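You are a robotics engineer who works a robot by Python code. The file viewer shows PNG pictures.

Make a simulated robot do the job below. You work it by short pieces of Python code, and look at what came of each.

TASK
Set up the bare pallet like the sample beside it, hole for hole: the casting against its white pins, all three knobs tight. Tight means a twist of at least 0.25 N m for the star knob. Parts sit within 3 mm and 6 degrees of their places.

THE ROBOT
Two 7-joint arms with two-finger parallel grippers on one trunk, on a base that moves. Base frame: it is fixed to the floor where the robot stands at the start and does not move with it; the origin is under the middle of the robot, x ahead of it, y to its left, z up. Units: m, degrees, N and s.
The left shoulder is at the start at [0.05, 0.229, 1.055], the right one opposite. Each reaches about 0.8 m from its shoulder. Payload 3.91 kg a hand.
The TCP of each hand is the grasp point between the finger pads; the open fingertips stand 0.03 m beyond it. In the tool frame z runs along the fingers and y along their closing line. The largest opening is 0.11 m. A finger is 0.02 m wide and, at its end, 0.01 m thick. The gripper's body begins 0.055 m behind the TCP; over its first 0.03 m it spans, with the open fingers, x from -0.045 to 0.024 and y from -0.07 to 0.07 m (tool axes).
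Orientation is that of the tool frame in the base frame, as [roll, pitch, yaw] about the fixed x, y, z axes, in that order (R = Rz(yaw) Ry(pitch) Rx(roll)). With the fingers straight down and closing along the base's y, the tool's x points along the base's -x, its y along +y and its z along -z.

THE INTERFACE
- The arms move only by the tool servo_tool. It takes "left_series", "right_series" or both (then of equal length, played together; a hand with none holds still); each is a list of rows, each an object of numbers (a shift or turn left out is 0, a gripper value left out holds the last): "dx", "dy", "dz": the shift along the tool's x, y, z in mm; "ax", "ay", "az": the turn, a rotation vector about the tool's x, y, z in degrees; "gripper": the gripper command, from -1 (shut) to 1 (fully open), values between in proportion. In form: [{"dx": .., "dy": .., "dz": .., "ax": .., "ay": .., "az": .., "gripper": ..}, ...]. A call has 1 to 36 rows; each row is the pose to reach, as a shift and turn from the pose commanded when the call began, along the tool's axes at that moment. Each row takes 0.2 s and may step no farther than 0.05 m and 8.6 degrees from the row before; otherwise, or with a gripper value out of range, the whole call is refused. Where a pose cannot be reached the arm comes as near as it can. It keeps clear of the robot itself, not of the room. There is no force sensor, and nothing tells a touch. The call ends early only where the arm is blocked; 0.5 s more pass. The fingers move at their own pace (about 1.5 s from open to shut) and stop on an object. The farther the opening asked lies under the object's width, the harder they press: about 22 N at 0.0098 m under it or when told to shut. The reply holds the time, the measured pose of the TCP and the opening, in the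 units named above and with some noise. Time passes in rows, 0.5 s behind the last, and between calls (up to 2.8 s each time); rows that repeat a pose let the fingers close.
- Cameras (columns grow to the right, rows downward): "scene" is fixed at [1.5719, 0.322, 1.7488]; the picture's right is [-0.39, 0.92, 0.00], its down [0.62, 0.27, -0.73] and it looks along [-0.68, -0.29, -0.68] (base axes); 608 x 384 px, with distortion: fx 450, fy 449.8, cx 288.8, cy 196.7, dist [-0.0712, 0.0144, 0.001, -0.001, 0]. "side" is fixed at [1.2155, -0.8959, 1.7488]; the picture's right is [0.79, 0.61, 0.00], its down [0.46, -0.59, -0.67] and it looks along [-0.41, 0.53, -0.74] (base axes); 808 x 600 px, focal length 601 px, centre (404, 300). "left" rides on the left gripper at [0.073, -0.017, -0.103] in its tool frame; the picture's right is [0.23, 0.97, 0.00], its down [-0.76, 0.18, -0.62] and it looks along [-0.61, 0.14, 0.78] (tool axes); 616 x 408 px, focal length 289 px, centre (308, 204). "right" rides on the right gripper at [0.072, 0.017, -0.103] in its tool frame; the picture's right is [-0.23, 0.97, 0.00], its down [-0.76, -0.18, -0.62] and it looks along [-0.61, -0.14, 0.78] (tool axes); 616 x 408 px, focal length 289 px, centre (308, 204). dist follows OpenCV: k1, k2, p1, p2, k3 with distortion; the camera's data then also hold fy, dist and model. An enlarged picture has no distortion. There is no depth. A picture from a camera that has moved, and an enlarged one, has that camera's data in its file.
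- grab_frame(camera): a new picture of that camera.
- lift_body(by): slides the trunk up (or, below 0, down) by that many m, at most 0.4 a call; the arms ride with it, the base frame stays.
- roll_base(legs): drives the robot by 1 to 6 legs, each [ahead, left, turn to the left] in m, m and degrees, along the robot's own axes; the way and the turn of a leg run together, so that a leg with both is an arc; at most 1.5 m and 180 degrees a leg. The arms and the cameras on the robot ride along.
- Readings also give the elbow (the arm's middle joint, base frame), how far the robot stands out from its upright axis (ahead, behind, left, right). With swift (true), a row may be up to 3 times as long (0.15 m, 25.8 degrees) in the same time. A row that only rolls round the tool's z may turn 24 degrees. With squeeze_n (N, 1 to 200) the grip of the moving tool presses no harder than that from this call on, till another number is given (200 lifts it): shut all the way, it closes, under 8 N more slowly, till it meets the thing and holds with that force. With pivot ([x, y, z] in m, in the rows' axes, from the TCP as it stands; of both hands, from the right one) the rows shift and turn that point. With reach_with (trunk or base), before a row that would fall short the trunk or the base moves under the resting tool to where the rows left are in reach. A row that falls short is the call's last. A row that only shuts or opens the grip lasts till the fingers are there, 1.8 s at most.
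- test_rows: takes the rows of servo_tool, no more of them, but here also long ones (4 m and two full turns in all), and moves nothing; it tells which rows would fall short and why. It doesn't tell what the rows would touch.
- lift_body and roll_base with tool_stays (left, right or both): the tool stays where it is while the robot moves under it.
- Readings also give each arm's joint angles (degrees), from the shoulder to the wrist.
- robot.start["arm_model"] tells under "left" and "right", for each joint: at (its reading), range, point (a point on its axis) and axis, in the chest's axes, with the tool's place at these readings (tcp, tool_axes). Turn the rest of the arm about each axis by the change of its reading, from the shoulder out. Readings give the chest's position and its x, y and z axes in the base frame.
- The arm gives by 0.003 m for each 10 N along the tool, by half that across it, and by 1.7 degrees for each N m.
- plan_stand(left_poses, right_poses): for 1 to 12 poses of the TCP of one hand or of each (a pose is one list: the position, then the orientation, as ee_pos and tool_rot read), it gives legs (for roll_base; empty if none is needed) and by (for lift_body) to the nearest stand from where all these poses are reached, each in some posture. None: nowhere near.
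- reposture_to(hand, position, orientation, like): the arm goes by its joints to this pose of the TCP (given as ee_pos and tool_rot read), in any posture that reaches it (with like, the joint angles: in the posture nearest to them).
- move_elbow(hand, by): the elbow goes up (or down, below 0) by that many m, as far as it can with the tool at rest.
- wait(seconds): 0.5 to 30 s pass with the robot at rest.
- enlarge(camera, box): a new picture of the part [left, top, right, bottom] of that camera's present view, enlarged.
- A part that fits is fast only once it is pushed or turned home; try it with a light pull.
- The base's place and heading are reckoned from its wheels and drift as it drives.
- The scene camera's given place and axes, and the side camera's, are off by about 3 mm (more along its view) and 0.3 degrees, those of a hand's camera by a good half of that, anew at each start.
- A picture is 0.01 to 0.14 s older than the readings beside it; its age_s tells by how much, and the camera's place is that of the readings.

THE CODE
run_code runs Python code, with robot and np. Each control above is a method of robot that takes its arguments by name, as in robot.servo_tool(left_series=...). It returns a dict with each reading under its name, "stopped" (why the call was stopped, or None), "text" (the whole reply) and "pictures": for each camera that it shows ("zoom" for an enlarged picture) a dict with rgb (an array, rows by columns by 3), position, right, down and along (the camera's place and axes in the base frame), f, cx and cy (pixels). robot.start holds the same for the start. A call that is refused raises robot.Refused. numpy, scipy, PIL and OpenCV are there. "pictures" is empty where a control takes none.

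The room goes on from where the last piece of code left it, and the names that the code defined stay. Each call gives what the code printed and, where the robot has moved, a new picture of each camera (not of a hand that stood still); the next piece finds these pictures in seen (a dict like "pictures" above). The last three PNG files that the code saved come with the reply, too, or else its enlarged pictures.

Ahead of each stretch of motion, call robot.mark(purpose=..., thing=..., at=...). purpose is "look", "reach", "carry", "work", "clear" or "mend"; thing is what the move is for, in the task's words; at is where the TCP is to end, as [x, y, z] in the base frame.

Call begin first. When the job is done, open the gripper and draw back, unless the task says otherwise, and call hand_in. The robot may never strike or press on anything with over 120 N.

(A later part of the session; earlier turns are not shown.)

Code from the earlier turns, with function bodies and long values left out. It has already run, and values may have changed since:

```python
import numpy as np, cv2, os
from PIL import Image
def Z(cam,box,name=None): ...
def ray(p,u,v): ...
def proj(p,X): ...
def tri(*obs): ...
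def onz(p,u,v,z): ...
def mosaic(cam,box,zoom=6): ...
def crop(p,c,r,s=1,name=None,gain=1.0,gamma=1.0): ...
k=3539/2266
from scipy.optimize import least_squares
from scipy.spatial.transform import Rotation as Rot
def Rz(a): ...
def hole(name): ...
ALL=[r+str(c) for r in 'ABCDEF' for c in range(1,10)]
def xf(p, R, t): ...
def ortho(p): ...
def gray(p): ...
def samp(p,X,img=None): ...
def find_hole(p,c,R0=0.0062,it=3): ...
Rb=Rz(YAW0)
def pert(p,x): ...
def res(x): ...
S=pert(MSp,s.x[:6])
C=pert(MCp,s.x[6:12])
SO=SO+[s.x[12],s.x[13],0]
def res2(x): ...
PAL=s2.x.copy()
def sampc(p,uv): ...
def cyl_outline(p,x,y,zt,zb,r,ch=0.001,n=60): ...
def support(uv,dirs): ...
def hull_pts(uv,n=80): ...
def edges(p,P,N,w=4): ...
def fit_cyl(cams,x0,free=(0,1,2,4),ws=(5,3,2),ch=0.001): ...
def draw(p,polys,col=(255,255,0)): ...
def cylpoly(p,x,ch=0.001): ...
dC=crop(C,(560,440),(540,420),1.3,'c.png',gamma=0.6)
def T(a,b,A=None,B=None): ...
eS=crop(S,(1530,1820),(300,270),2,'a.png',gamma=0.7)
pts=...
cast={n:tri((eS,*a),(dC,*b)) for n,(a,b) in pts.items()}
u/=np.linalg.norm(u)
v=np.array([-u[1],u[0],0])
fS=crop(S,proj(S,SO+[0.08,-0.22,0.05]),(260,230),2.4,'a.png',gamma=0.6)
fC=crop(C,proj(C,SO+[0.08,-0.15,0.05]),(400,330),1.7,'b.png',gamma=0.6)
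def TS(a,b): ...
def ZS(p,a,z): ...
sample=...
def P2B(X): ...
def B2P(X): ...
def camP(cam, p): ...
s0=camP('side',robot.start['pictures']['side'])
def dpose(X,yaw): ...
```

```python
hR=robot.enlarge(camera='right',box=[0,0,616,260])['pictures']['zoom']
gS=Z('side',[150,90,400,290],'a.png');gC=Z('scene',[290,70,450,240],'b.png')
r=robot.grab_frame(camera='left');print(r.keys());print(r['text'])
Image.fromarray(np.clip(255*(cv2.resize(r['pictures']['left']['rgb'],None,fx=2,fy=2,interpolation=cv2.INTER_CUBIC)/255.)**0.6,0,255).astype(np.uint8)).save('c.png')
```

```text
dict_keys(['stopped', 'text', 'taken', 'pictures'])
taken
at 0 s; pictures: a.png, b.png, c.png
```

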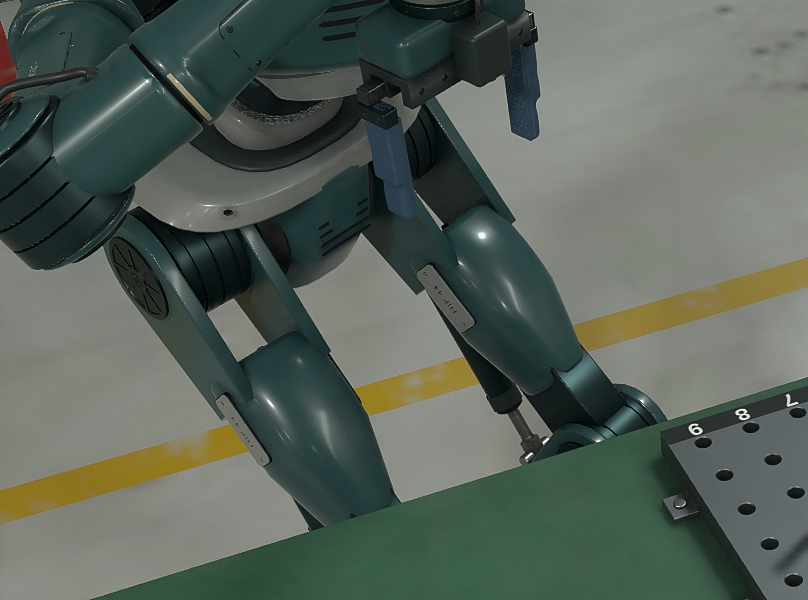

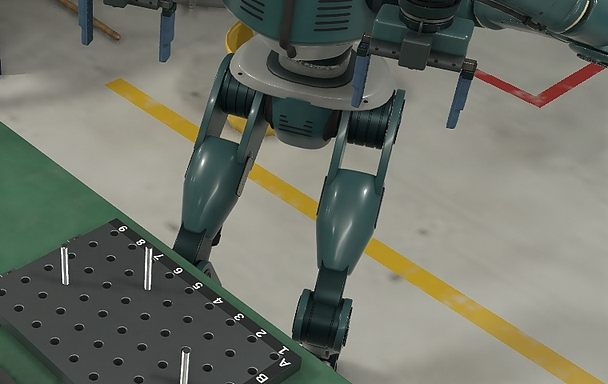

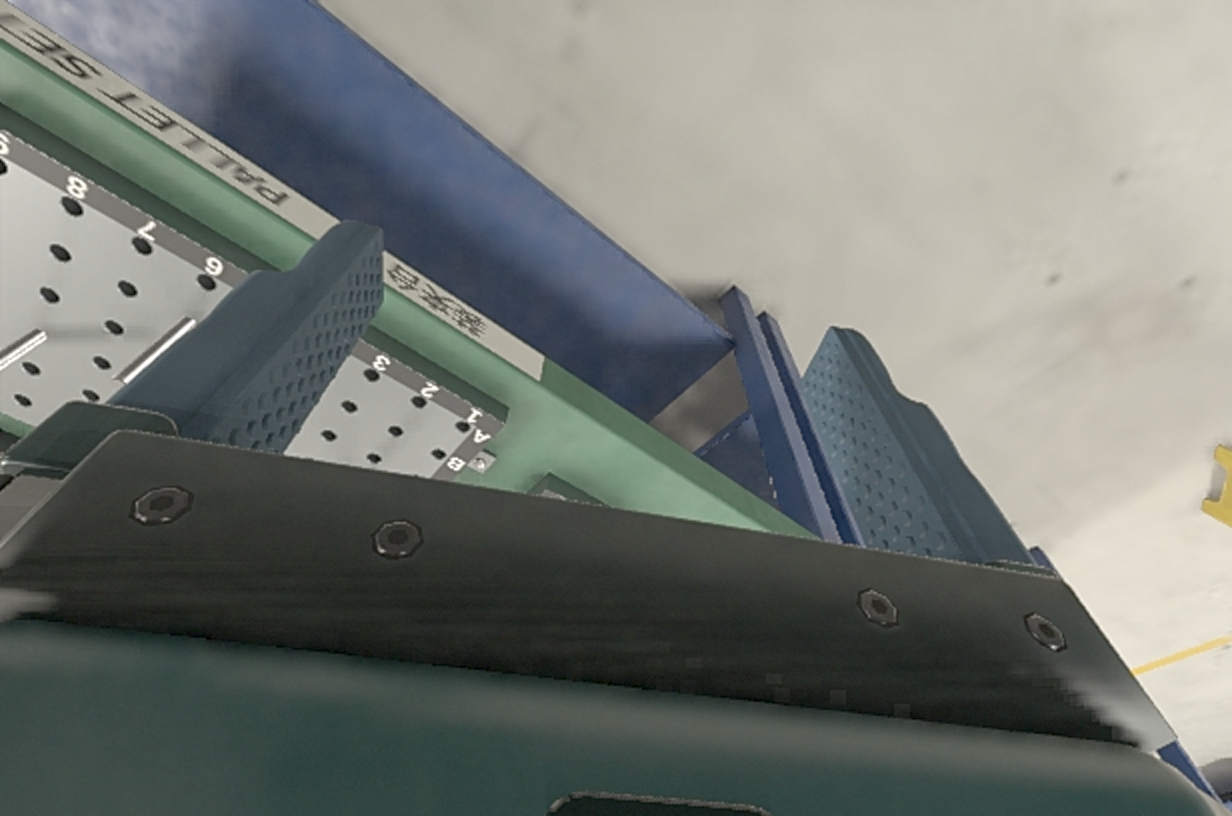

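```python
gS_,gC_=camP('side',gS),camP('scene',gC)
for n,a,b in(('belly bottom',(335,262),(292,139)),('L thigh top front',(485,207),(356,172)),('L thigh low',(565,370),(335,270)),('L knee',(600,425),(322,312)),('R thigh top',(283,337),(222,140)),('plate R screw',(228,212),(246,74))):
    X,e=tri((gS_,*a),(gC_,*b));print(n,P2B(X),e)
print('R hip outer', onz(gS,137,280,0.68),onz(gS,137,280,0.72),onz(gS,137,280,0.64))
L0=xf(robot.start['pictures']['left'],Rb.T*0+Rz(PAL[3]).T,-Rz(PAL[3]).T@PAL[:3]);R0_=xf(robot.start['pictures']['right'],Rz(PAL[3]).T,-Rz(PAL[3]).T@PAL[:3])
print('leg foot',onz(L0,733/2,287/2,-0.82),onz(R0_,195,2,-0.82))
for z in (0.1,0.15,0.2,0.25,0.3): print(z,onz(L0,733/2,343/2,z-0.82),onz(L0,320/2,0,z-0.82),onz(R0_,176,26,z-0.82),onz(R0_,520,112,z-0.82))
print('top lower edge',[onz(L0,545/2,357/2,z-0.82) for z in (0.76,0.75,0.74)])
AM=robot.start['arm_model']
def fk(side,q,full=False):
    m=AM[side];R=np.eye(3);t=np.zeros(3);pts=[];axs=[]
    for i in range(7):
        a=np.array(m['axis'][i]);a/=np.linalg.norm(a);p=np.array(m['point'][i])
        pts.append(R@p+t);axs.append(R@a)
        Ri=Rot.from_rotvec(a*np.radians(q[i]-m['at'][i])).as_matrix()
        t=R@(p-Ri@p)+t;R=R@Ri
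    P=R@np.array(m['tcp'])+t;M=R@np.array(m['tool_axes']).T
    return (P,M,np.array(pts),np.array(axs)) if full else (P,M)
for sd in('left','right'):
    P,M,pts_,axs=fk(sd,AM[sd]['at'],True)
    print(sd,np.linalg.norm(pts_[3]-pts_[1]),np.linalg.norm(pts_[5]-pts_[3]))
    for q4 in (2,10,20,30,45):
        q=list(AM[sd]['at']);q[3]=q4;pp=fk(sd,q,True)[2];print(q4,np.linalg.norm(pp[5]-pp[1]))
```

```text
belly bottom [-0.0469 -0.0035  0.6532] [0.9, 0.9]
L thigh top front [0.0274 0.138  0.6689] [1.9, 1.9]
L thigh low [0.1076 0.1452 0.4942] [0.3, 0.3]
L knee [0.156  0.1447 0.4345] [6.3, 6.3]
R thigh top [ 0.0161 -0.1235  0.6614] [2.9, 2.9]
plate R screw [-0.0453 -0.1075  0.7714] [1.3, 1.3]
R hip outer [-0.1452 -0.1653  0.68  ] [-0.0943 -0.1927  0.72  ] [-0.1961 -0.138   0.64  ]
leg foot [-0.0284  0.4772 -0.82  ] [-0.031 -0.808 -0.82 ]
0.1 [ 0.0398  0.5278 -0.72  ] [ 0.0252 -0.4149 -0.72  ] [ 0.033  -0.8363 -0.72  ] [ 0.0159  0.4006 -0.72  ]
0.15 [ 0.0234  0.4985 -0.67  ] [ 0.0095 -0.4007 -0.67  ] [ 0.0224 -0.8186 -0.67  ] [ 0.0061  0.3598 -0.67  ]
0.2 [ 0.007   0.4693 -0.62  ] [-0.0062 -0.3865 -0.62  ] [ 0.0118 -0.8009 -0.62  ] [-0.0037  0.319  -0.62  ]
0.25 [-0.0094  0.44   -0.57  ] [-0.0219 -0.3723 -0.57  ] [ 0.0013 -0.7833 -0.57  ] [-0.0134  0.2783 -0.57  ]
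0.3 [-0.0257  0.4108 -0.52  ] [-0.0376 -0.3581 -0.52  ] [-0.0093 -0.7656 -0.52  ] [-0.0232  0.2375 -0.52  ]
top lower edge [array([-0.0604,  0.026 , -0.06  ]), array([-0.0544,  0.0292, -0.07  ]), array([-0.0484,  0.0323, -0.08  ])]
left 0.3106549693792134 0.30055789791652454
2 0.610507469725128
10 0.6110682301358343
20 0.6075848926763553
30 0.5994787622517884
45 0.5787964189845405
right 0.3106233410418477 0.3006545359711042
2 0.610568516164122
10 0.6111349744127232
20 0.6076582698183436
30 0.5995581809269648
45 0.578883688627957
at 0 s; pictures: none, as the robot has not moved
```

```python
import re,ast
def stand(r):
    if r['legs'] is None: return None
    x,y,h=-0.002,0,-0.2
    for a,l,t in r['legs']:
        d=Rz(h)@[a,l,0];x+=d[0];y+=d[1];h+=t
    return np.round(B2P([x,y,0])[:2],3),round(h-PAL[3],1),r['by']
for X in (0.4,0.45,0.5,0.55,0.6,0.65):
    r=robot.plan_stand(right_poses=[dpose([X,-0.15,0.03],0)]);print('R',X,stand(r))
for X in (0.25,0.3,0.35,0.4,0.45,0.5):
    r=robot.plan_stand(right_poses=[dpose([X,-0.45,0.03],0)],left_poses=[dpose([X,0.01,0.03],0)]);print('both',X,stand(r))
```

```text
R 0.4 (array([-0.336, -0.184]), np.float64(86.7), 0.0)
R 0.45 (array([-0.336, -0.184]), np.float64(86.7), 0.0)
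R 0.5 None
R 0.55 None
R 0.6 None
R 0.65 None
both 0.25 (array([-0.336, -0.184]), np.float64(-3.3), 0.0)
both 0.3 None
both 0.35 None
both 0.4 None
both 0.45 None
both 0.5 None
at 0 s; pictures: scene, side
```

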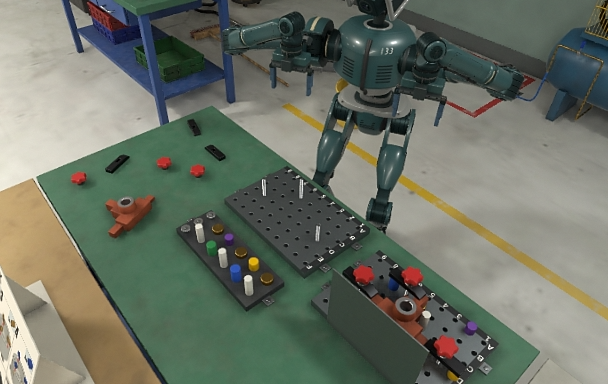

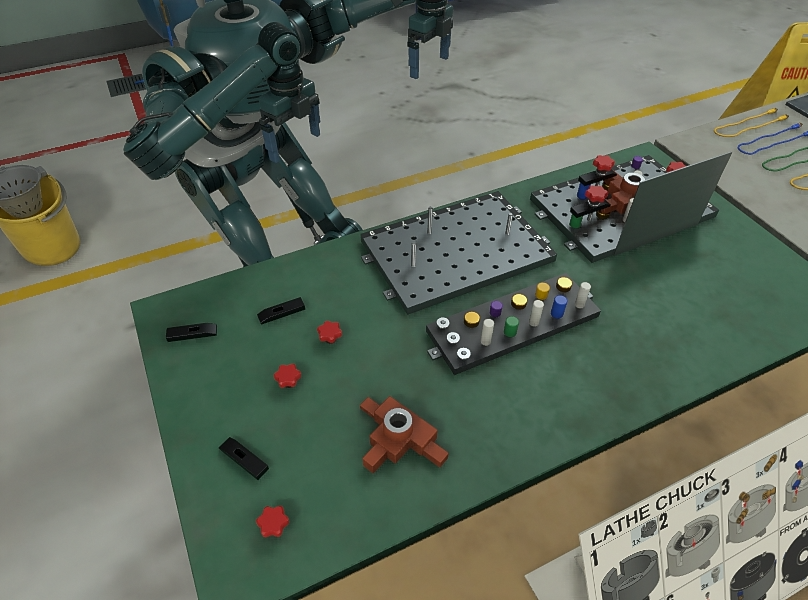

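```python
gC2=Z('scene',[345,170,420,240],'a.png');gS2=Z('side',[90,0,470,200],'b.png');gC3=Z('scene',[210,0,540,140],'c.png')
def ik(side,P,M,q0,ez=None):
    m=AM[side];lo=np.array(m['range'])[:,0]+1;hi=np.array(m['range'])[:,1]-1
    q0=np.clip(q0,lo+.01,hi-.01)
    def f(q):
        p,R,pts,_=fk(side,q,True)
        return np.r_[(p-P)*1000,Rot.from_matrix(R@M.T).as_rotvec()*300,(q-q0)*0.002]
    s=least_squares(f,q0,bounds=(lo,hi));return s.x,np.linalg.norm(s.fun[:6])
def Rdown(yaw): return Rz(yaw)@np.diag([-1.,1,-1])
def reach(side,st,X,yaw,cz=1.0543,q0=None):
    R=Rz(st[2]);P=R.T@(np.array(X)-[st[0],st[1],cz-PAL[2]]);M=R.T@Rdown(yaw)
    q,e=ik(side,P,M,np.array(AM[side]['at']) if q0 is None else q0);return np.round(q),round(e,1)
tg={'p3':[.368,-.02,.05],'w3':[.382,-.302,.035],'A2':[0,-.04,.03],'D1':[.12,0,.03],'D9':[.12,-.32,.03],'B6':[.04,-.2,.12],'cast':[.474,-.482,.04],'k1':[.215,-.511,.02],'k2':[.28,-.619,.02],'k3':[.533,-.725,.02],'cA':[.085,-.77,.012],'cB':[.107,-.57,.012],'cC':[.40,-.73,.012]}
for st in([-0.2,-0.15,26.7],[-0.2,-0.25,26.7],[-0.2,-0.45,26.7]):
    print(st,'shoulder',np.round(Rz(st[2])@[0.05,-0.229,0]+[st[0],st[1],0],3))
    for n,X in tg.items(): print('  ',n,*reach('right',st,X,0))
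```

```text
[-0.2, -0.15, 26.7] shoulder [-0.052 -0.332  0.   ]
   p3 [  87.   24.  -84.   70.  -94.   94. -108.] 0.0
   w3 [  82.   70.  -81.   97.  -93.   91. -127.] 0.0
   A2 [ 79.  10. -86. 129. -97.  98. -34.] 0.0
   D1 [ 82.  19. -84. 112. -96.  96. -61.] 0.0
   D9 [  41.   92.  -46.  143.  -88.   87. -102.] 49.2
   B6 [ 80.  34. -56. 143. -66. 114. -41.] 46.4
   cast [  84.   72.  -82.   60.  -93.   91. -165.] 0.0
   k1 [  90.  121.  -95.  124.  -93.   86. -150.] 0.0
   k2 [  88.  114.  -93.   96.  -90.   85. -171.] 3.2
   k3 [ 104.   79. -118.   49.  -90.   72. -171.] 135.5
   cA [  50.  140. -102.  112.  -90.   44. -171.] 104.1
   cB [  84.  146.  -96.  131.  -93.   80. -168.] 0.0
   cC [  59.   98.  -73.   69.  -90.   75. -171.] 90.4
[-0.2, -0.25, 26.7] shoulder [-0.052 -0.432  0.   ]
   p3 [  90.    1.  -87.   39.  -93.   92. -116.] 0.0
   w3 [  83.   55.  -81.   92.  -94.   93. -117.] 0.0
   A2 [ 83.  -3. -87. 107. -96.  95. -43.] 0.0
   D1 [ 85.   2. -87.  88. -96.  93. -67.] 0.0
   D9 [ 45.  53. -45. 143. -99. 114. -75.] 21.6
   B6 [ 98.  26. -78. 137. -74.  95. -41.] 0.0
   cast [  84.   65.  -82.   68.  -93.   92. -151.] 0.0
   k1 [  86.  108.  -92.  133.  -93.   85. -128.] 0.0
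   k2 [  88.  110.  -93.  110.  -91.   85. -153.] 0.0
   k3 [  93.   74. -101.   48.  -90.   79. -171.] 83.7
   cA [  64.  145.  -97.  122.  -90.   61. -171.] 53.1
   cB [  65.  135.  -88.  143.  -91.   67. -146.] 15.7
   cC [  80.   94.  -87.   72.  -90.   82. -171.] 31.9
[-0.2, -0.45, 26.7] shoulder [-0.052 -0.632  0.   ]
   p3 [  90.  -22.  -90.   13.  -90.   79. -118.] 111.8
   w3 [  87.   19.  -85.   61.  -94.   92. -112.] 0.0
   A2 [ 87. -22. -90.  67. -93.  84. -65.] 60.5
   D1 [ 88. -22. -90.  48. -92.  82. -84.] 72.6
   D9 [ 81.  22. -84. 116. -96.  96. -60.] 0.0
   B6 [ 97.  -5. -82.  93. -83.  97. -54.] 0.0
   cast [  86.   40.  -84.   60.  -94.   92. -133.] 0.0
   k1 [ 78.  65. -82. 130. -96.  91. -89.] 0.0
   k2 [  81.   84.  -85.  121.  -93.   87. -115.] 0.0
   k3 [  87.   53.  -88.   35.  -90.   88. -171.] 0.0
   cA [ 117.  146. -107.  143. -102.  108. -154.] 29.1
   cB [  23.   59.  -26.  143. -103.  114.  -89.] 48.8
   cC [  80.   82.  -85.   89.  -91.   86. -147.] 0.0
at 0 s; pictures: a.png, b.png, c.png
```

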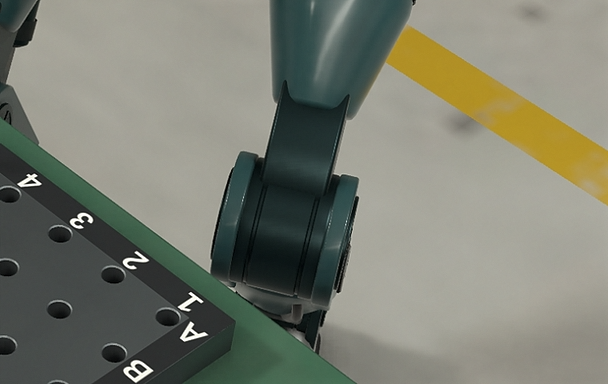

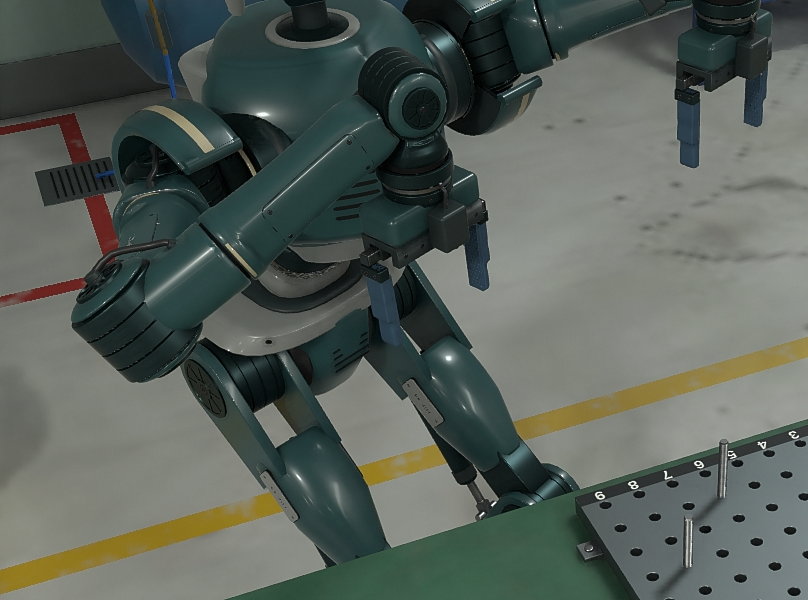

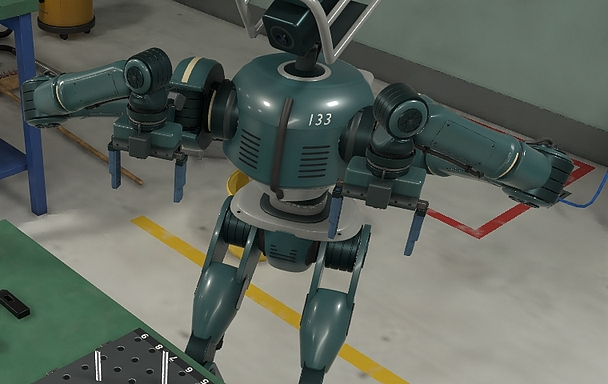

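```python
def eul2R(e): return Rot.from_euler('xyz',e,degrees=True).as_matrix()
def mkrows(P0,M0,poses):
    rows=[]
    for ps in poses:
        P,M=ps[0],ps[1]
        d=M0.T@(np.asarray(P)-P0)*1000;a=Rot.from_matrix(M0.T@M).as_rotvec(degrees=True)
        r=dict(dx=float(d[0]),dy=float(d[1]),dz=float(d[2]),ax=float(a[0]),ay=float(a[1]),az=float(a[2]))
        if len(ps)>2 and ps[2] is not None: r['gripper']=float(ps[2])
        rows.append(r)
    return rows
P0=np.array(robot.start['right_ee_pos']);M0=eul2R(robot.start['right_tool_rot'])
def origin(sh,h): return np.array([sh[0],sh[1],0])-Rz(h)@[0.05,-0.229,0]
def vtest(sh,h,lst,by=0):
    o=origin(sh,h);ps=[]
    for X,yaw in lst:
        P=Rz(h).T@(np.array(X)-o)+[0,0,PAL[2]-by];ps.append((P,Rz(h).T@Rdown(yaw)))
    return robot.test_rows(right_series=mkrows(P0,M0,ps))
r=vtest((-0.06,-0.47),26.7,[([.312,-.02,.1],-90),([.312,-.02,.03],-90),([.368,-.076,.04],-90),([.12,-.32,.13],-90),([.12,-.32,.04],-90),([.04,-.24,.13],-90),([.04,-.24,.04],-90),([0,-.04,.04],-90),([.368,-.02,.06],-90)])
print(r)
```

```text
{'stopped': None, 'text': 'right hand would fall short: row 9 (row 9: the arm is stretched; short by 0.011 m and 0.0 degrees; no clear posture reaches the last pose from here; it does with the base 0.1 m ahead and 0.0 to the left; it does with the tool turned by [27.0, -13.0, 0.0] degrees about the base axes; with reach_with the robot looks for a place from which the rows are in reach)', 'right hand would fall short': 'row 9 (row 9: the arm is stretched; short by 0.011 m and 0.0 degrees; no clear posture reaches the last pose from here; it does with the base 0.1 m ahead and 0.0 to the left; it does with the tool turned by [27.0, -13.0, 0.0] degrees about the base axes; with reach_with the robot looks for a place from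 which the rows are in reach)', 'pictures': {}}
at 0 s; pictures: scene, side
```

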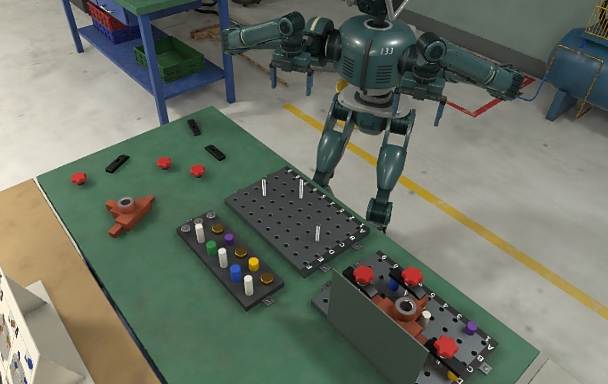

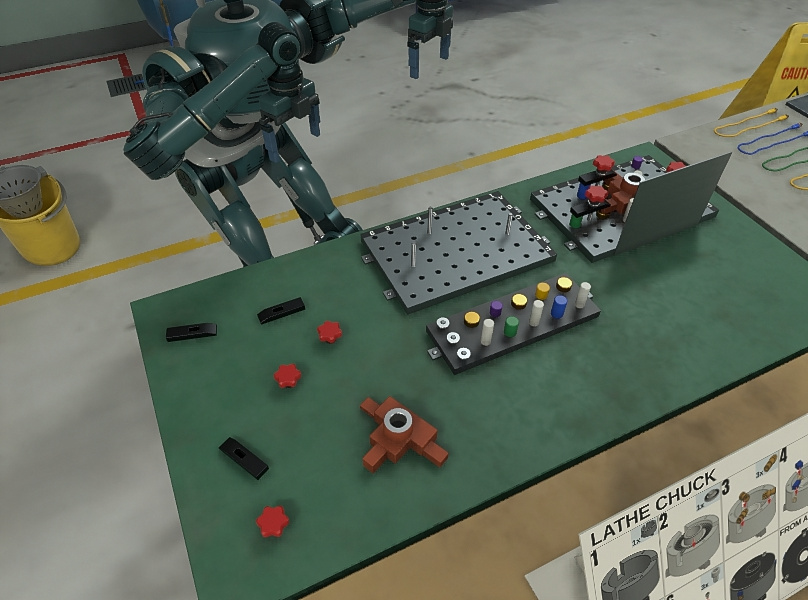

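```python
Xs,e=tri((fS,1142,495),(C,*proj(C,SO+[0.225,-0.29,0.15])))
print('screen corner guess',Xs-SO,e)
sc0=[onz(S,1783*k,483*k,0.0-0.02),onz(S,1790*k,455*k,0.0)];print(sc0)
o,d=ray(S,1881*k,203*k);Xt=o+d*(sc0[1][0]-o[0])/d[0];print('screen top',Xt,'base z',Xt[2]+PAL[2])
assert Xt[2]+PAL[2]<1.01
LOG=[]
def rd(r):
    global last
    last=r;LOG.append({kk:v for kk,v in r.items() if kk!='pictures'});return r
st=B2P([-0.002,0,0]);h0=-0.2-PAL[3]
d=Rz(-h0/2)@(np.array([-0.33,0.149,0])-[st[0],st[1],0])/np.sinc(h0/2/180)
print(d,h0)
robot.mark(purpose='reach',thing='the bare pallet and the rack of pins',at=[float(v) for v in P2B([0.156,-0.032,0.233])])
r=rd(robot.roll_base(legs=[[float(d[0]),float(d[1]),float(-h0)]]));print(r['text'])
b=r['robot x, y, heading'];print(B2P([b[0],b[1],0]),b[2]-PAL[3])
```

```text
screen corner guess [ 0.2305 -0.2808  0.1754] [8.2, 8.2]
[array([ 0.2687,  0.1541, -0.02  ]), array([0.266 , 0.1549, 0.    ])]
screen top [0.266  0.1551 0.1812] base z 1.0016050732855168
[0.3433 0.5426 0.    ] 26.677374648525245
time_s: 5.3
left_ee_pos: [0.9259, 0.4447, 1.0809]
left_tool_rot: [179.9, 0.0, 153.5]
left_opening: 0.11
left_joint angles: [110.2, 46.5, -76.6, 97.4, -70.9, 115.2, -123.0]
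left_elbow: [0.8756, 0.7114, 1.1381]
right_ee_pos: [0.6997, 0.1039, 1.0547]
right_tool_rot: [180.0, 0.0, 153.3]
right_opening: 0.11
right_joint angles: [101.6, 44.2, -67.1, 110.9, -69.5, 115.2, -107.0]
right_elbow: [0.5013, -0.075, 1.11]
trunk travel left (down, up): [-0.275, 0.228]
robot x, y, heading: [0.4454, 0.4342, -26.8]
stands out: [0.471, 0.295, 0.508, 0.5]
chest position: [0.4454, 0.4346, 1.0553]
chest axes: [[0.8937, -0.4486, 0.0003], [0.4486, 0.8937, 0.0002], [-0.0003, -0.0001, 1.0]]
[-0.3342  0.1369 -0.8204] 0.07737464852524312
at 5 s; pictures: scene, right, left, side
```

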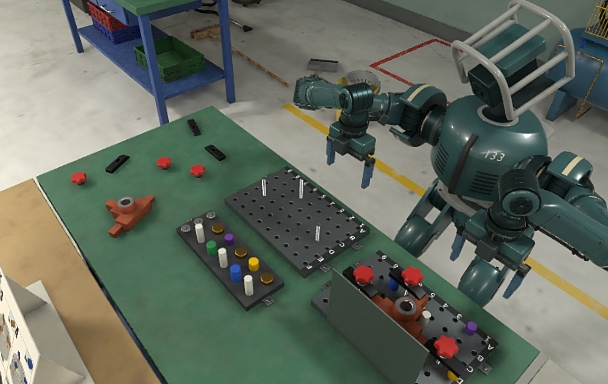

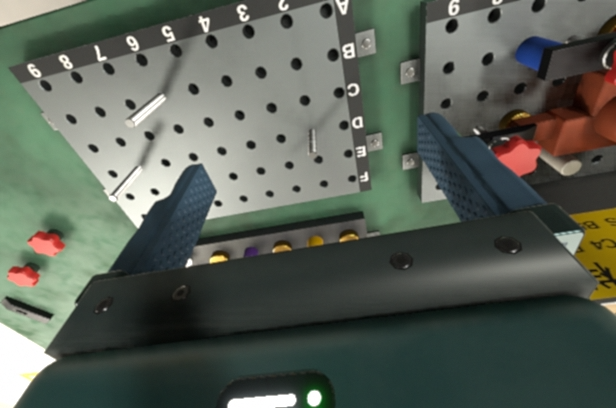

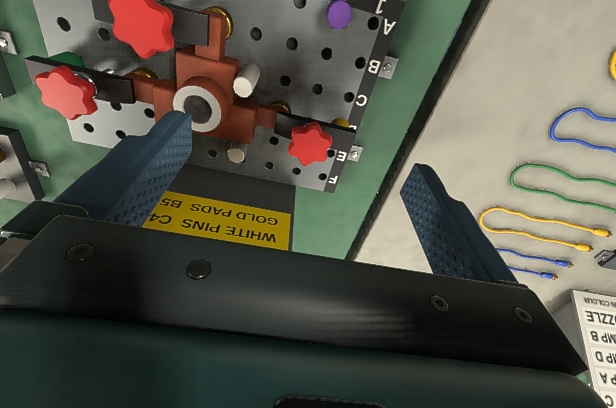

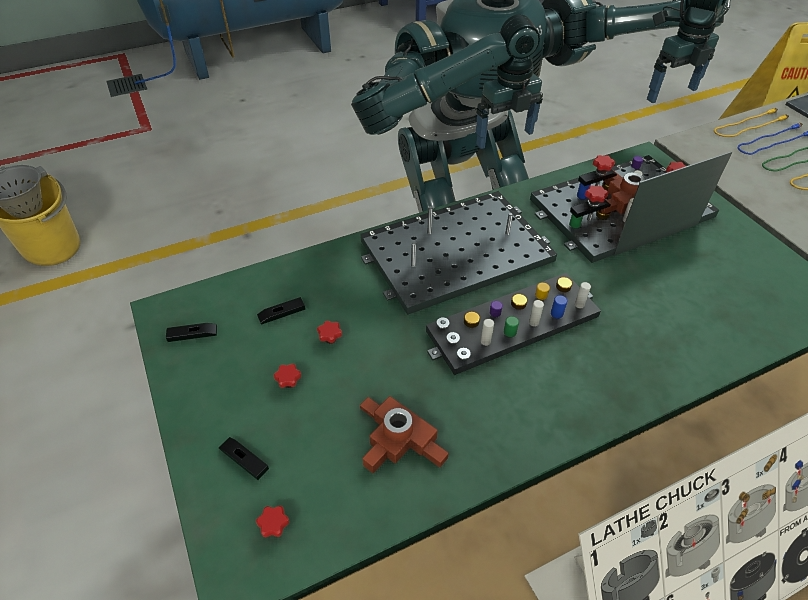

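```python
a=Z('left',[20,0,400,252]);Image.fromarray(cv2.resize(a['rgb'][::-1,::-1],None,fx=1.6,fy=1.6,interpolation=cv2.INTER_CUBIC)).save('a.png');hl1=a
b=Z('right',[480,190,616,310]);Image.fromarray(b['rgb'][::-1,::-1]).save('b.png')
hr1=Z('right',[0,0,400,265],'c.png')
```

```text
at 5 s; pictures: a.png, b.png, c.png
```

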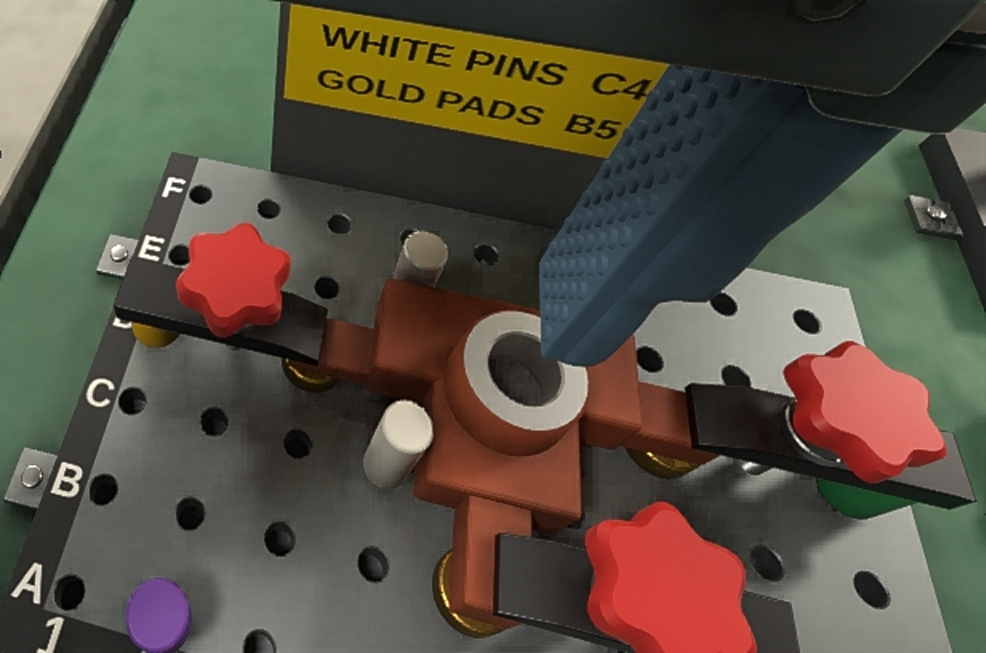

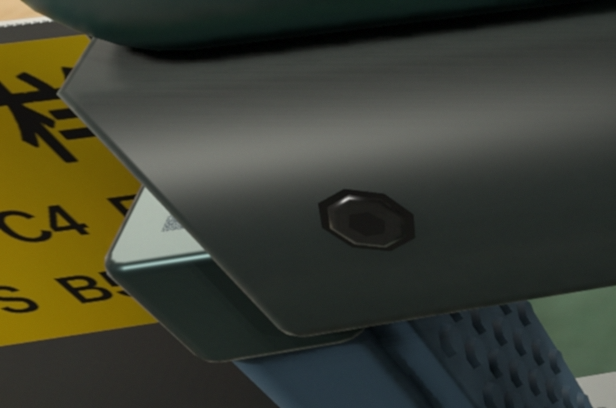

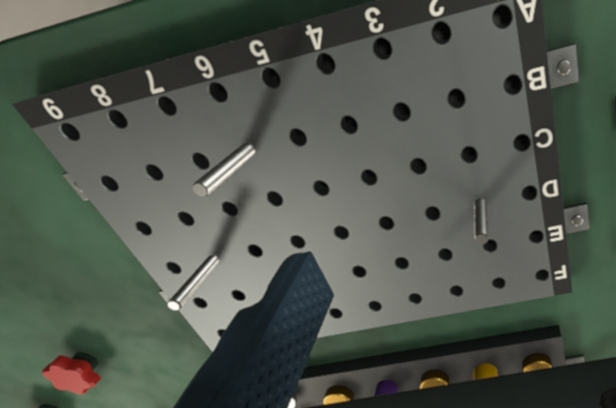

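```python
def toP(p,pal=None):
    pal=PAL if pal is None else pal
    R=Rz(pal[3]).T;q=xf(ortho(p),R,-R@pal[:3]);q.pop('g',None);q.pop('fc',None);return q
def dark_hole(p,c,win=0.014):
    c=np.array(c,float);H,W=p['rgb'].shape[:2]
    g=np.linspace(-win,win,57);gx,gy=np.meshgrid(g,g);a=(g[1]-g[0])**2
    for it in range(2):
        P=c+np.stack([gx,gy,0*gx],-1);uv=proj(p,c)
        if not(4<uv[0]<W-4 and 4<uv[1]<H-4): return None
        I=samp(p,P);bg=np.median(I);lo=np.percentile(I,3)
        if lo>0.55*bg: return None
        n,lab,stt,cen=cv2.connectedComponentsWithStats((I<0.5*(bg+lo)).astype(np.uint8))
        best=None
        for i in range(1,n):
            A=stt[i,4]*a*1e6
            if 75<A<170 and 0.75<stt[i,2]/stt[i,3]<1.33 and stt[i,4]>0.68*stt[i,2]*stt[i,3]: best=i
        if best is None: return None
        c=P[lab==best].mean(0)
    return c
def pnp(ps,holes,rim=True,verbose=True):
    # ps: pictures from one camera pose (pallet frame guess); returns the correction
    x=np.zeros(6)
    for it in range(3):
        M=[]
        for p0 in ps:
            gray(p0);p=pert(p0,x)
            for X in holes:
                c=dark_hole(p,X,0.016 if it==0 else 0.011)
                if c is None: continue
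                if rim and it==2:
                    r=find_hole(p,c)
                    if r is None or r[2]>0.2 or abs(r[1]-0.0068)>0.0005: continue
                    c=r[0]
                M.append((p0,X,proj(p,c)))
        def f(x): return np.r_[np.concatenate([(proj(pert(p0,x),X)-uv)*1000/p0['f'] for p0,X,uv in M]),x[:3]/0.05,x[3:]/0.05]
        s=least_squares(f,x,loss='cauchy',f_scale=2 if it==0 else 0.7);x=s.x
    if verbose: print('n',len(M),'res mrad',np.median(np.abs(s.fun[:-6])).round(2),'dpos mm',(x[:3]*1000).round(2),'drot deg',np.degrees(x[3:]).round(3))
    return x
HB=[hole(h) for h in ALL if h not in('B6','D8','D2')];HS=[X+SO for X in HB]
xr=pnp([toP(hr1)],HB,rim=False);xr=pnp([toP(hr1)],HB,rim=True)
xl=pnp([toP(hl1)],HS,rim=False)
q=pert(toP(hl1),xl)
Image.fromarray(cv2.resize(draw(q,[cylpoly(q,[*(hole(h)+SO)[:2],zt,0,r]) for h,(zt,r) in sample.items()]),None,fx=1.5,fy=1.5)).save('a.png')
print(toP(hr1)['position'],toP(hl1)['position'])
```

```text
Traceback (most recent call last):
  File "code24", line 41, in <module>
    xr=pnp([toP(hr1)],HB,rim=False);xr=pnp([toP(hr1)],HB,rim=True)
  File "code24", line 37, in pnp
    s=least_squares(f,x,loss='cauchy',f_scale=2 if it==0 else 0.7);x=s.x
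  File "code24", line 36, in f
    def f(x): return np.r_[np.concatenate([(proj(pert(p0,x),X)-uv)*1000/p0['f'] for p0,X,uv in M]),x[:3]/0.05,x[3:]/0.05]
                           ~~~~~~~~~~~~~~^^^^^^^^^^^^^^^^^^^^^^^^^^^^^^^^^^^^^^^^^^^^^^^^^^^^^^^^^
ValueError: need at least one array to concatenate
at 5 s; pictures: none, as the robot has not moved
```

```python
def circ(p,c,r,n=40):
    th=np.linspace(0,2*np.pi,n,endpoint=False);return proj(p,np.array(c)+r*np.stack([np.cos(th),np.sin(th),0*th],-1))
q=toP(hr1);q2=toP(hl1)
Image.fromarray(np.hstack([draw(q,[circ(q,X,0.0068) for X in HB]),draw(q2,[circ(q2,X,0.0068) for X in HS])])).save('a.png')
print(onz(q,502,16,0),onz(q,542,275,0),onz(q,70,131,0))
```

```text
[ 0.0012 -0.015   0.    ] [ 0.2017 -0.0162  0.    ] [-0.0008 -0.3354  0.    ]
at 5 s; pictures: a.png
```

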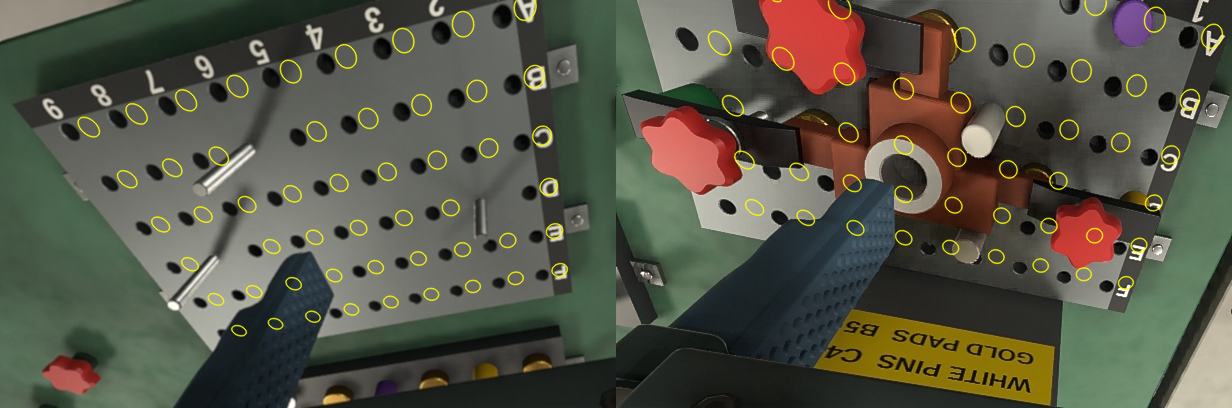

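```python
PAL0=PAL.copy()
PAL[:3]=P2B([0.001,-0.015,0])
xr=pnp([toP(hr1)],HB,rim=False);xr=pnp([toP(hr1)],HB,rim=True)
xl=pnp([toP(hl1)],HS,rim=False)
q=pert(toP(hl1),xl)
Image.fromarray(cv2.resize(draw(q,[cylpoly(q,[*(hole(h)+SO)[:2],zt,0,r]) for h,(zt,r) in sample.items()]),None,fx=1.5,fy=1.5)).save('a.png')
print(toP(hr1)['position'],toP(hl1)['position'])
```

```text
n 46 res mrad 0.11 dpos mm [ 0.25 -1.39 -0.01] drot deg [0.135 0.136 0.347]
n 30 res mrad 0.11 dpos mm [-0.43 -1.24 -0.52] drot deg [0.117 0.025 0.373]
n 16 res mrad 0.34 dpos mm [-1.7   0.99 -5.56] drot deg [-0.041  0.072  0.506]
[-0.031  -0.0108  0.3374] [0.0181 0.3613 0.3658]
at 5 s; pictures: a.png
```

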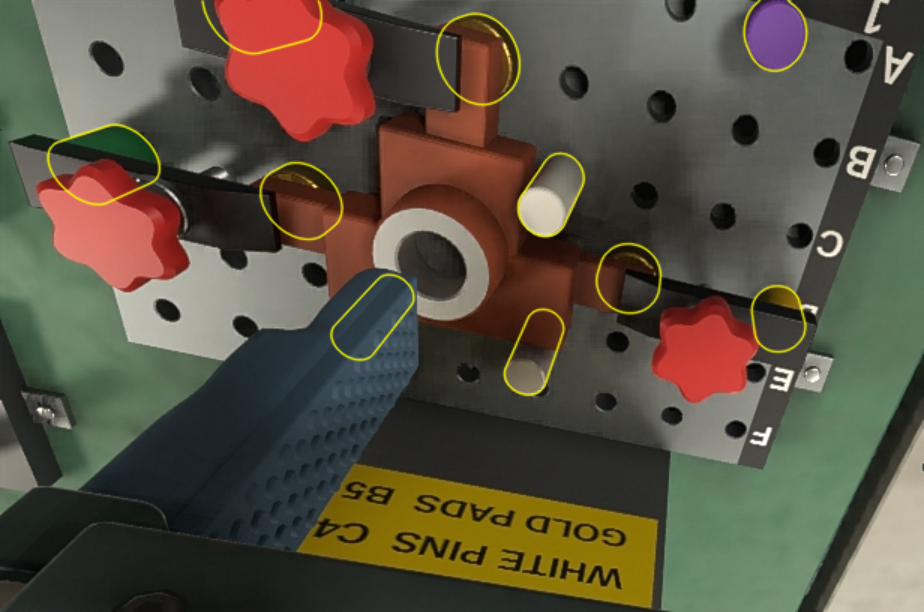

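```python
robot.mark(purpose='reach',thing='the bare pallet and the rack of pins',at=[float(v) for v in P2B([0.156,-0.032,0.233])])
r=rd(robot.roll_base(legs=[[0.112,0,0]]));print(r['text'])
b=r['robot x, y, heading'];print(B2P([b[0],b[1],0]),b[2]-PAL[3])
def shot(cam,X,half=None,zoom=6):
    # enlarged picture round the pallet-frame point X, as a camera in the pallet frame
    if cam in('side','scene'):
        ref=S if cam=='side' else C;b=robot.start['pictures'][cam]
        d=np.asarray(X)-ref['position'];x,y=d@ref['right']/(d@ref['along']),d@ref['down']/(d@ref['along'])
        if cam=='scene':
            r2=x*x+y*y;kk=1-0.0712*r2+0.0144*r2*r2;x,y=x*kk,y*kk
        u,v=b['cx']+b['f']*x,b['cy']+b['f']*y;H,W=b['rgb'].shape[:2]
        w,h=W/zoom/2,H/zoom/2;u=np.clip(u,w,W-w);v=np.clip(v,h,H-h)
        return camP(cam,robot.enlarge(camera=cam,box=[float(u-w),float(v-h),float(u+w),float(v+h)])['pictures']['zoom'])
def sv(name,*ims,gamma=0.7,s=1):
    ims=[i['rgb'] if isinstance(i,dict) else i for i in ims];h=max(i.shape[0] for i in ims)
    a=np.hstack([np.pad(i,((0,h-i.shape[0]),(0,0),(0,0))) for i in ims])
    a=(255*(a/255.)**gamma).astype(np.uint8)
    if s!=1: a=cv2.resize(a,None,fx=s,fy=s,interpolation=cv2.INTER_CUBIC if s>1 else cv2.INTER_AREA)
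    Image.fromarray(a).save(name)
X=B2P(r['right_ee_pos']);print(X)
tS=shot('side',X-[0,0,0.005]);tC=shot('scene',X-[0,0,0.005]);sv('a.png',tS,tC)
```

```text
time_s: 8.3
left_ee_pos: [0.9556, 0.4321, 1.0815]
left_tool_rot: [179.9, 0.0, 153.5]
left_opening: 0.11
left_joint angles: [110.2, 46.5, -76.6, 97.4, -71.0, 115.2, -123.0]
left_elbow: [0.9054, 0.6909, 1.1392]
right_ee_pos: [0.729, 0.0893, 1.054]
right_tool_rot: [180.0, 0.0, 153.3]
right_opening: 0.11
right_joint angles: [101.6, 44.3, -67.1, 110.9, -69.5, 115.2, -107.0]
right_elbow: [0.5305, -0.0909, 1.1108]
trunk travel left (down, up): [-0.275, 0.228]
robot x, y, heading: [0.4718, 0.4201, -26.6]
stands out: [0.472, 0.295, 0.508, 0.5]
chest position: [0.4752, 0.4206, 1.0561]
chest axes: [[0.8942, -0.4477, 0.0], [0.4477, 0.8942, 0.0], [0.0, 0.0, 1.0]]
stopped in leg 1: the robot was blocked (the scanner: something stands in the base's way); the commanded pose is now the measured one
[-0.3052  0.1512 -0.8204] 0.2773746485252424
[ 0.0737 -0.0276  0.2336]
at 8 s; pictures: scene, right, left, side, a.png
```

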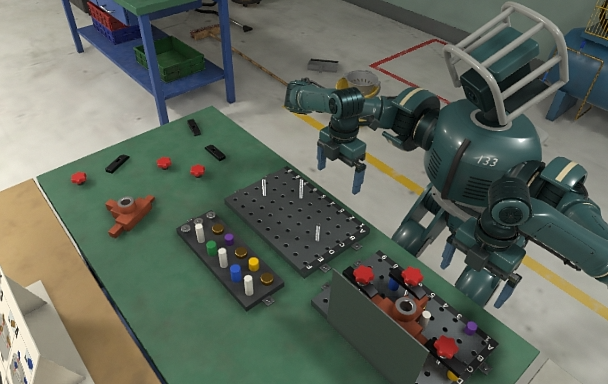

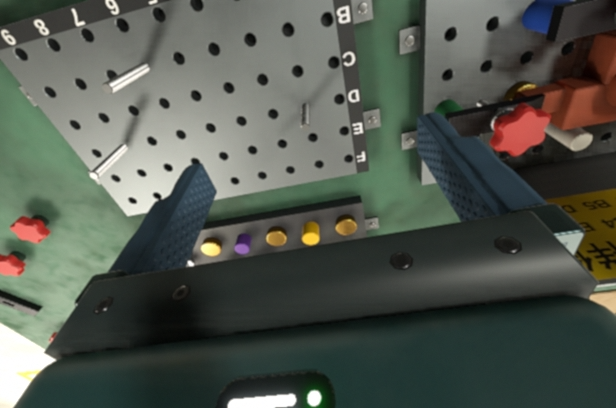

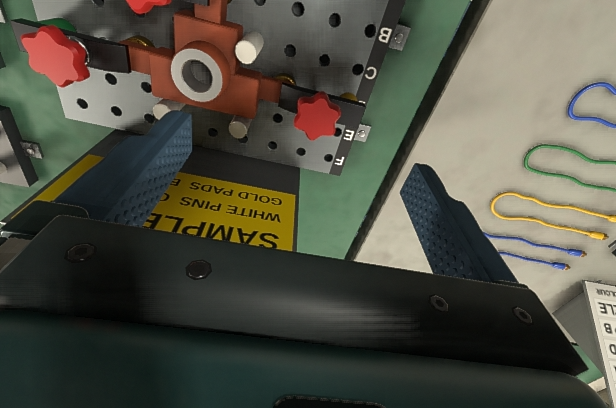

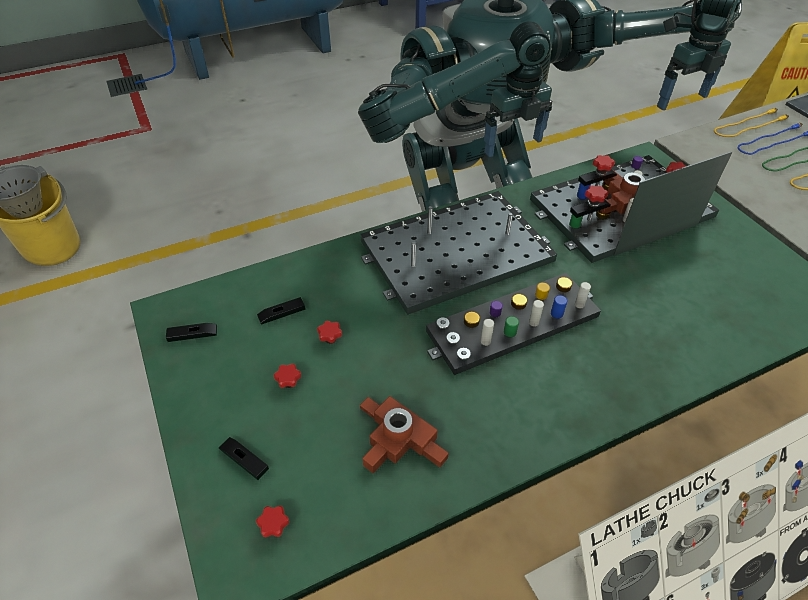

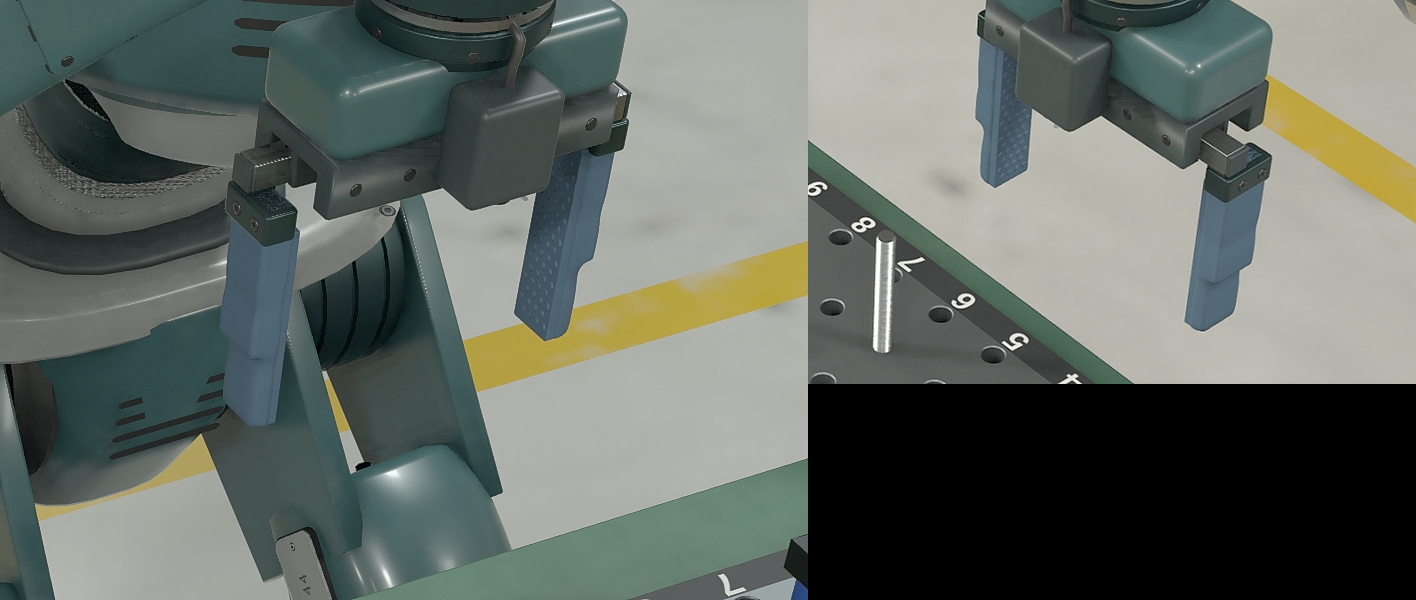

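```python
def stand(r):
    if r['legs'] is None: return None
    x,y,h=last['robot x, y, heading']
    for a,l,t in r['legs']:
        d=Rz(h)@[a,l,0];x+=d[0];y+=d[1];h+=t
    o=B2P([x,y,0]);hh=h-PAL[3]
    return np.round(o[:2],3),round(float(hh),1),r['by'],'R shoulder',np.round((o+Rz(hh)@[0.05,-0.229,0])[:2],3)
for X in (0.33,0.37,0.41,0.44,0.47,0.49,0.51,0.53):
    r=robot.plan_stand(right_poses=[dpose([X,-0.08,0.03],-45)]);print('R',X,r['legs'],stand(r))
for nm,ps in(('rack+pallet',[[0.368,-0.02,0.06],[0.368,-0.076,0.04],[0.368,-0.244,0.06],[0.04,-0.24,0.05],[0.12,0,0.05],[0.16,-0.12,0.06]]),('k3',[[0.533,-0.725,0.015]]),('cast',[[0.474,-0.482,0.04],[0.108,-0.16,0.1]])):
    r=robot.plan_stand(right_poses=[dpose(X,-45) for X in ps]);print(nm,r['legs'],stand(r))
    r=robot.plan_stand(left_poses=[dpose(X,-45) for X in ps]);print(nm,'left',r['legs'],stand(r))
```

```text
R 0.33 [[-0.075, -0.075, 0.0], [0.0, 0.0, 60.0]] (array([-0.38 ,  0.076]), 60.3, 0.0, 'R shoulder', array([-0.156,  0.006]))
R 0.37 [[-0.075, -0.15, 0.0], [0.0, 0.0, 60.0]] (array([-0.38 ,  0.001]), 60.3, 0.0, 'R shoulder', array([-0.156, -0.069]))
R 0.41 [[-0.075, -0.15, 0.0], [0.0, 0.0, 60.0]] (array([-0.38 ,  0.001]), 60.3, 0.0, 'R shoulder', array([-0.156, -0.069]))
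R 0.44 None None
R 0.47 None None
R 0.49 None None
R 0.51 None None
R 0.53 None None
rack+pallet [[-0.075, -0.15, 0.0], [0.0, 0.0, 60.0]] (array([-0.38 ,  0.001]), 60.3, 0.0, 'R shoulder', array([-0.156, -0.069]))
rack+pallet left [[-0.075, -0.3, 0.0], [0.0, 0.0, -60.0]] (array([-0.379, -0.149]), -59.7, 0.0, 'R shoulder', array([-0.551, -0.308]))
k3 None None
k3 left None None
cast None None
cast left None None
at 8 s; pictures: scene, side
```

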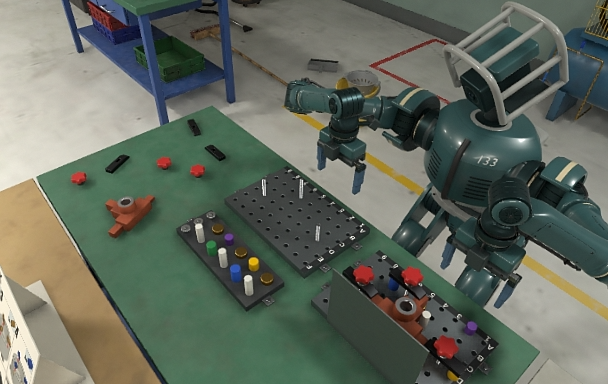

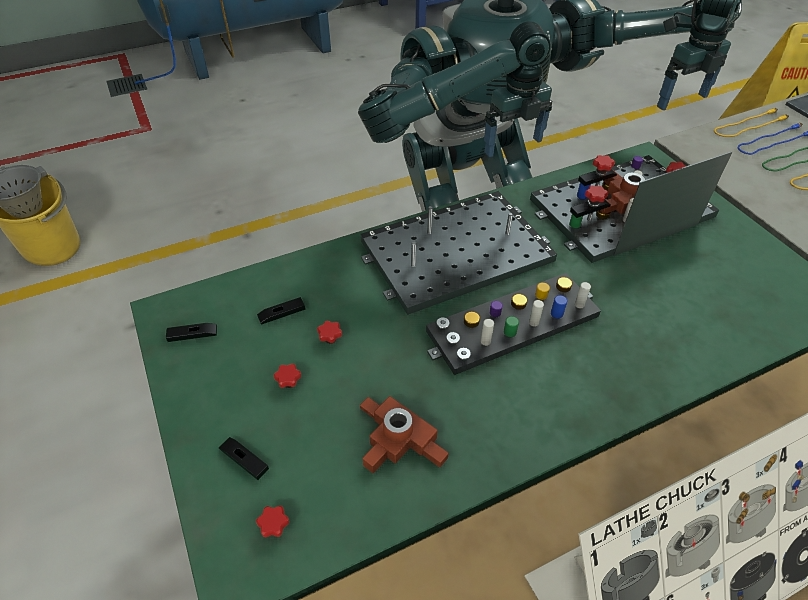

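```python
def hshot(cam='right',box=None):
    return robot.enlarge(camera=cam,box=box or [0,0,400,265])['pictures']['zoom']
# nominal hand-eye
def tool_of(r,side='right'):
    return np.array(r[side+'_ee_pos']),eul2R(r[side+'_tool_rot'])
for i in range(3):
    h=hshot();print(h['position'],h['along'],h['age_s'])
hp=[toP(hshot('right',b)) for b in([0,0,220,146],[180,0,400,146],[40,90,260,236],[200,90,420,236])]
print([p['position'] for p in hp])
x=pnp(hp,HB)
HC=pert(hp[0],x)
Pb,Mb=tool_of(last)
Pp=B2P(Pb);Mp=Rz(PAL[3]).T@Mb
print('nominal cam in tool',Mp.T@(hp[0]['position']-Pp),[Mp.T@hp[0][a] for a in('right','down','along')])
def finger_pts(sgn,op,z0=0.005):
    return np.array([[x,sgn*(op/2+y),z] for x in(-.01,.01) for y in(0,.01) for z in(z0,.03)])
ims=[]
for p in(tS,tC):
    for sg in(-1,1):
        F=Pp+finger_pts(sg,0.11)@Mp.T;q=crop(p,proj(p,F.mean(0)),60,3.3,gamma=0.7)
        ims.append(draw(q,[hull_pts(proj(q,F))[0]]))
sv('a.png',*ims,gamma=1)
```

```text
[0.6708 0.1368 1.1584] [ 0.478  -0.3992 -0.7824] 0.04
[0.6708 0.1368 1.1584] [ 0.478  -0.3992 -0.7824] 0.04
[0.6708 0.1368 1.1584] [ 0.478  -0.3992 -0.7824] 0.04
[array([ 0.0003, -0.0115,  0.338 ]), array([ 0.0003, -0.0115,  0.338 ]), array([ 0.0003, -0.0115,  0.338 ]), array([ 0.0003, -0.0115,  0.338 ])]
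n 44 res mrad 0.06 dpos mm [ 0.78  0.1  -1.67] drot deg [ 0.113 -0.054  0.352]
nominal cam in tool [ 0.0733  0.0163 -0.1044] [array([-0.2272,  0.9739,  0.0005]), array([-0.762 , -0.1775, -0.6228]), array([-0.6064, -0.1419,  0.7824])]
at 8 s; pictures: a.png
```

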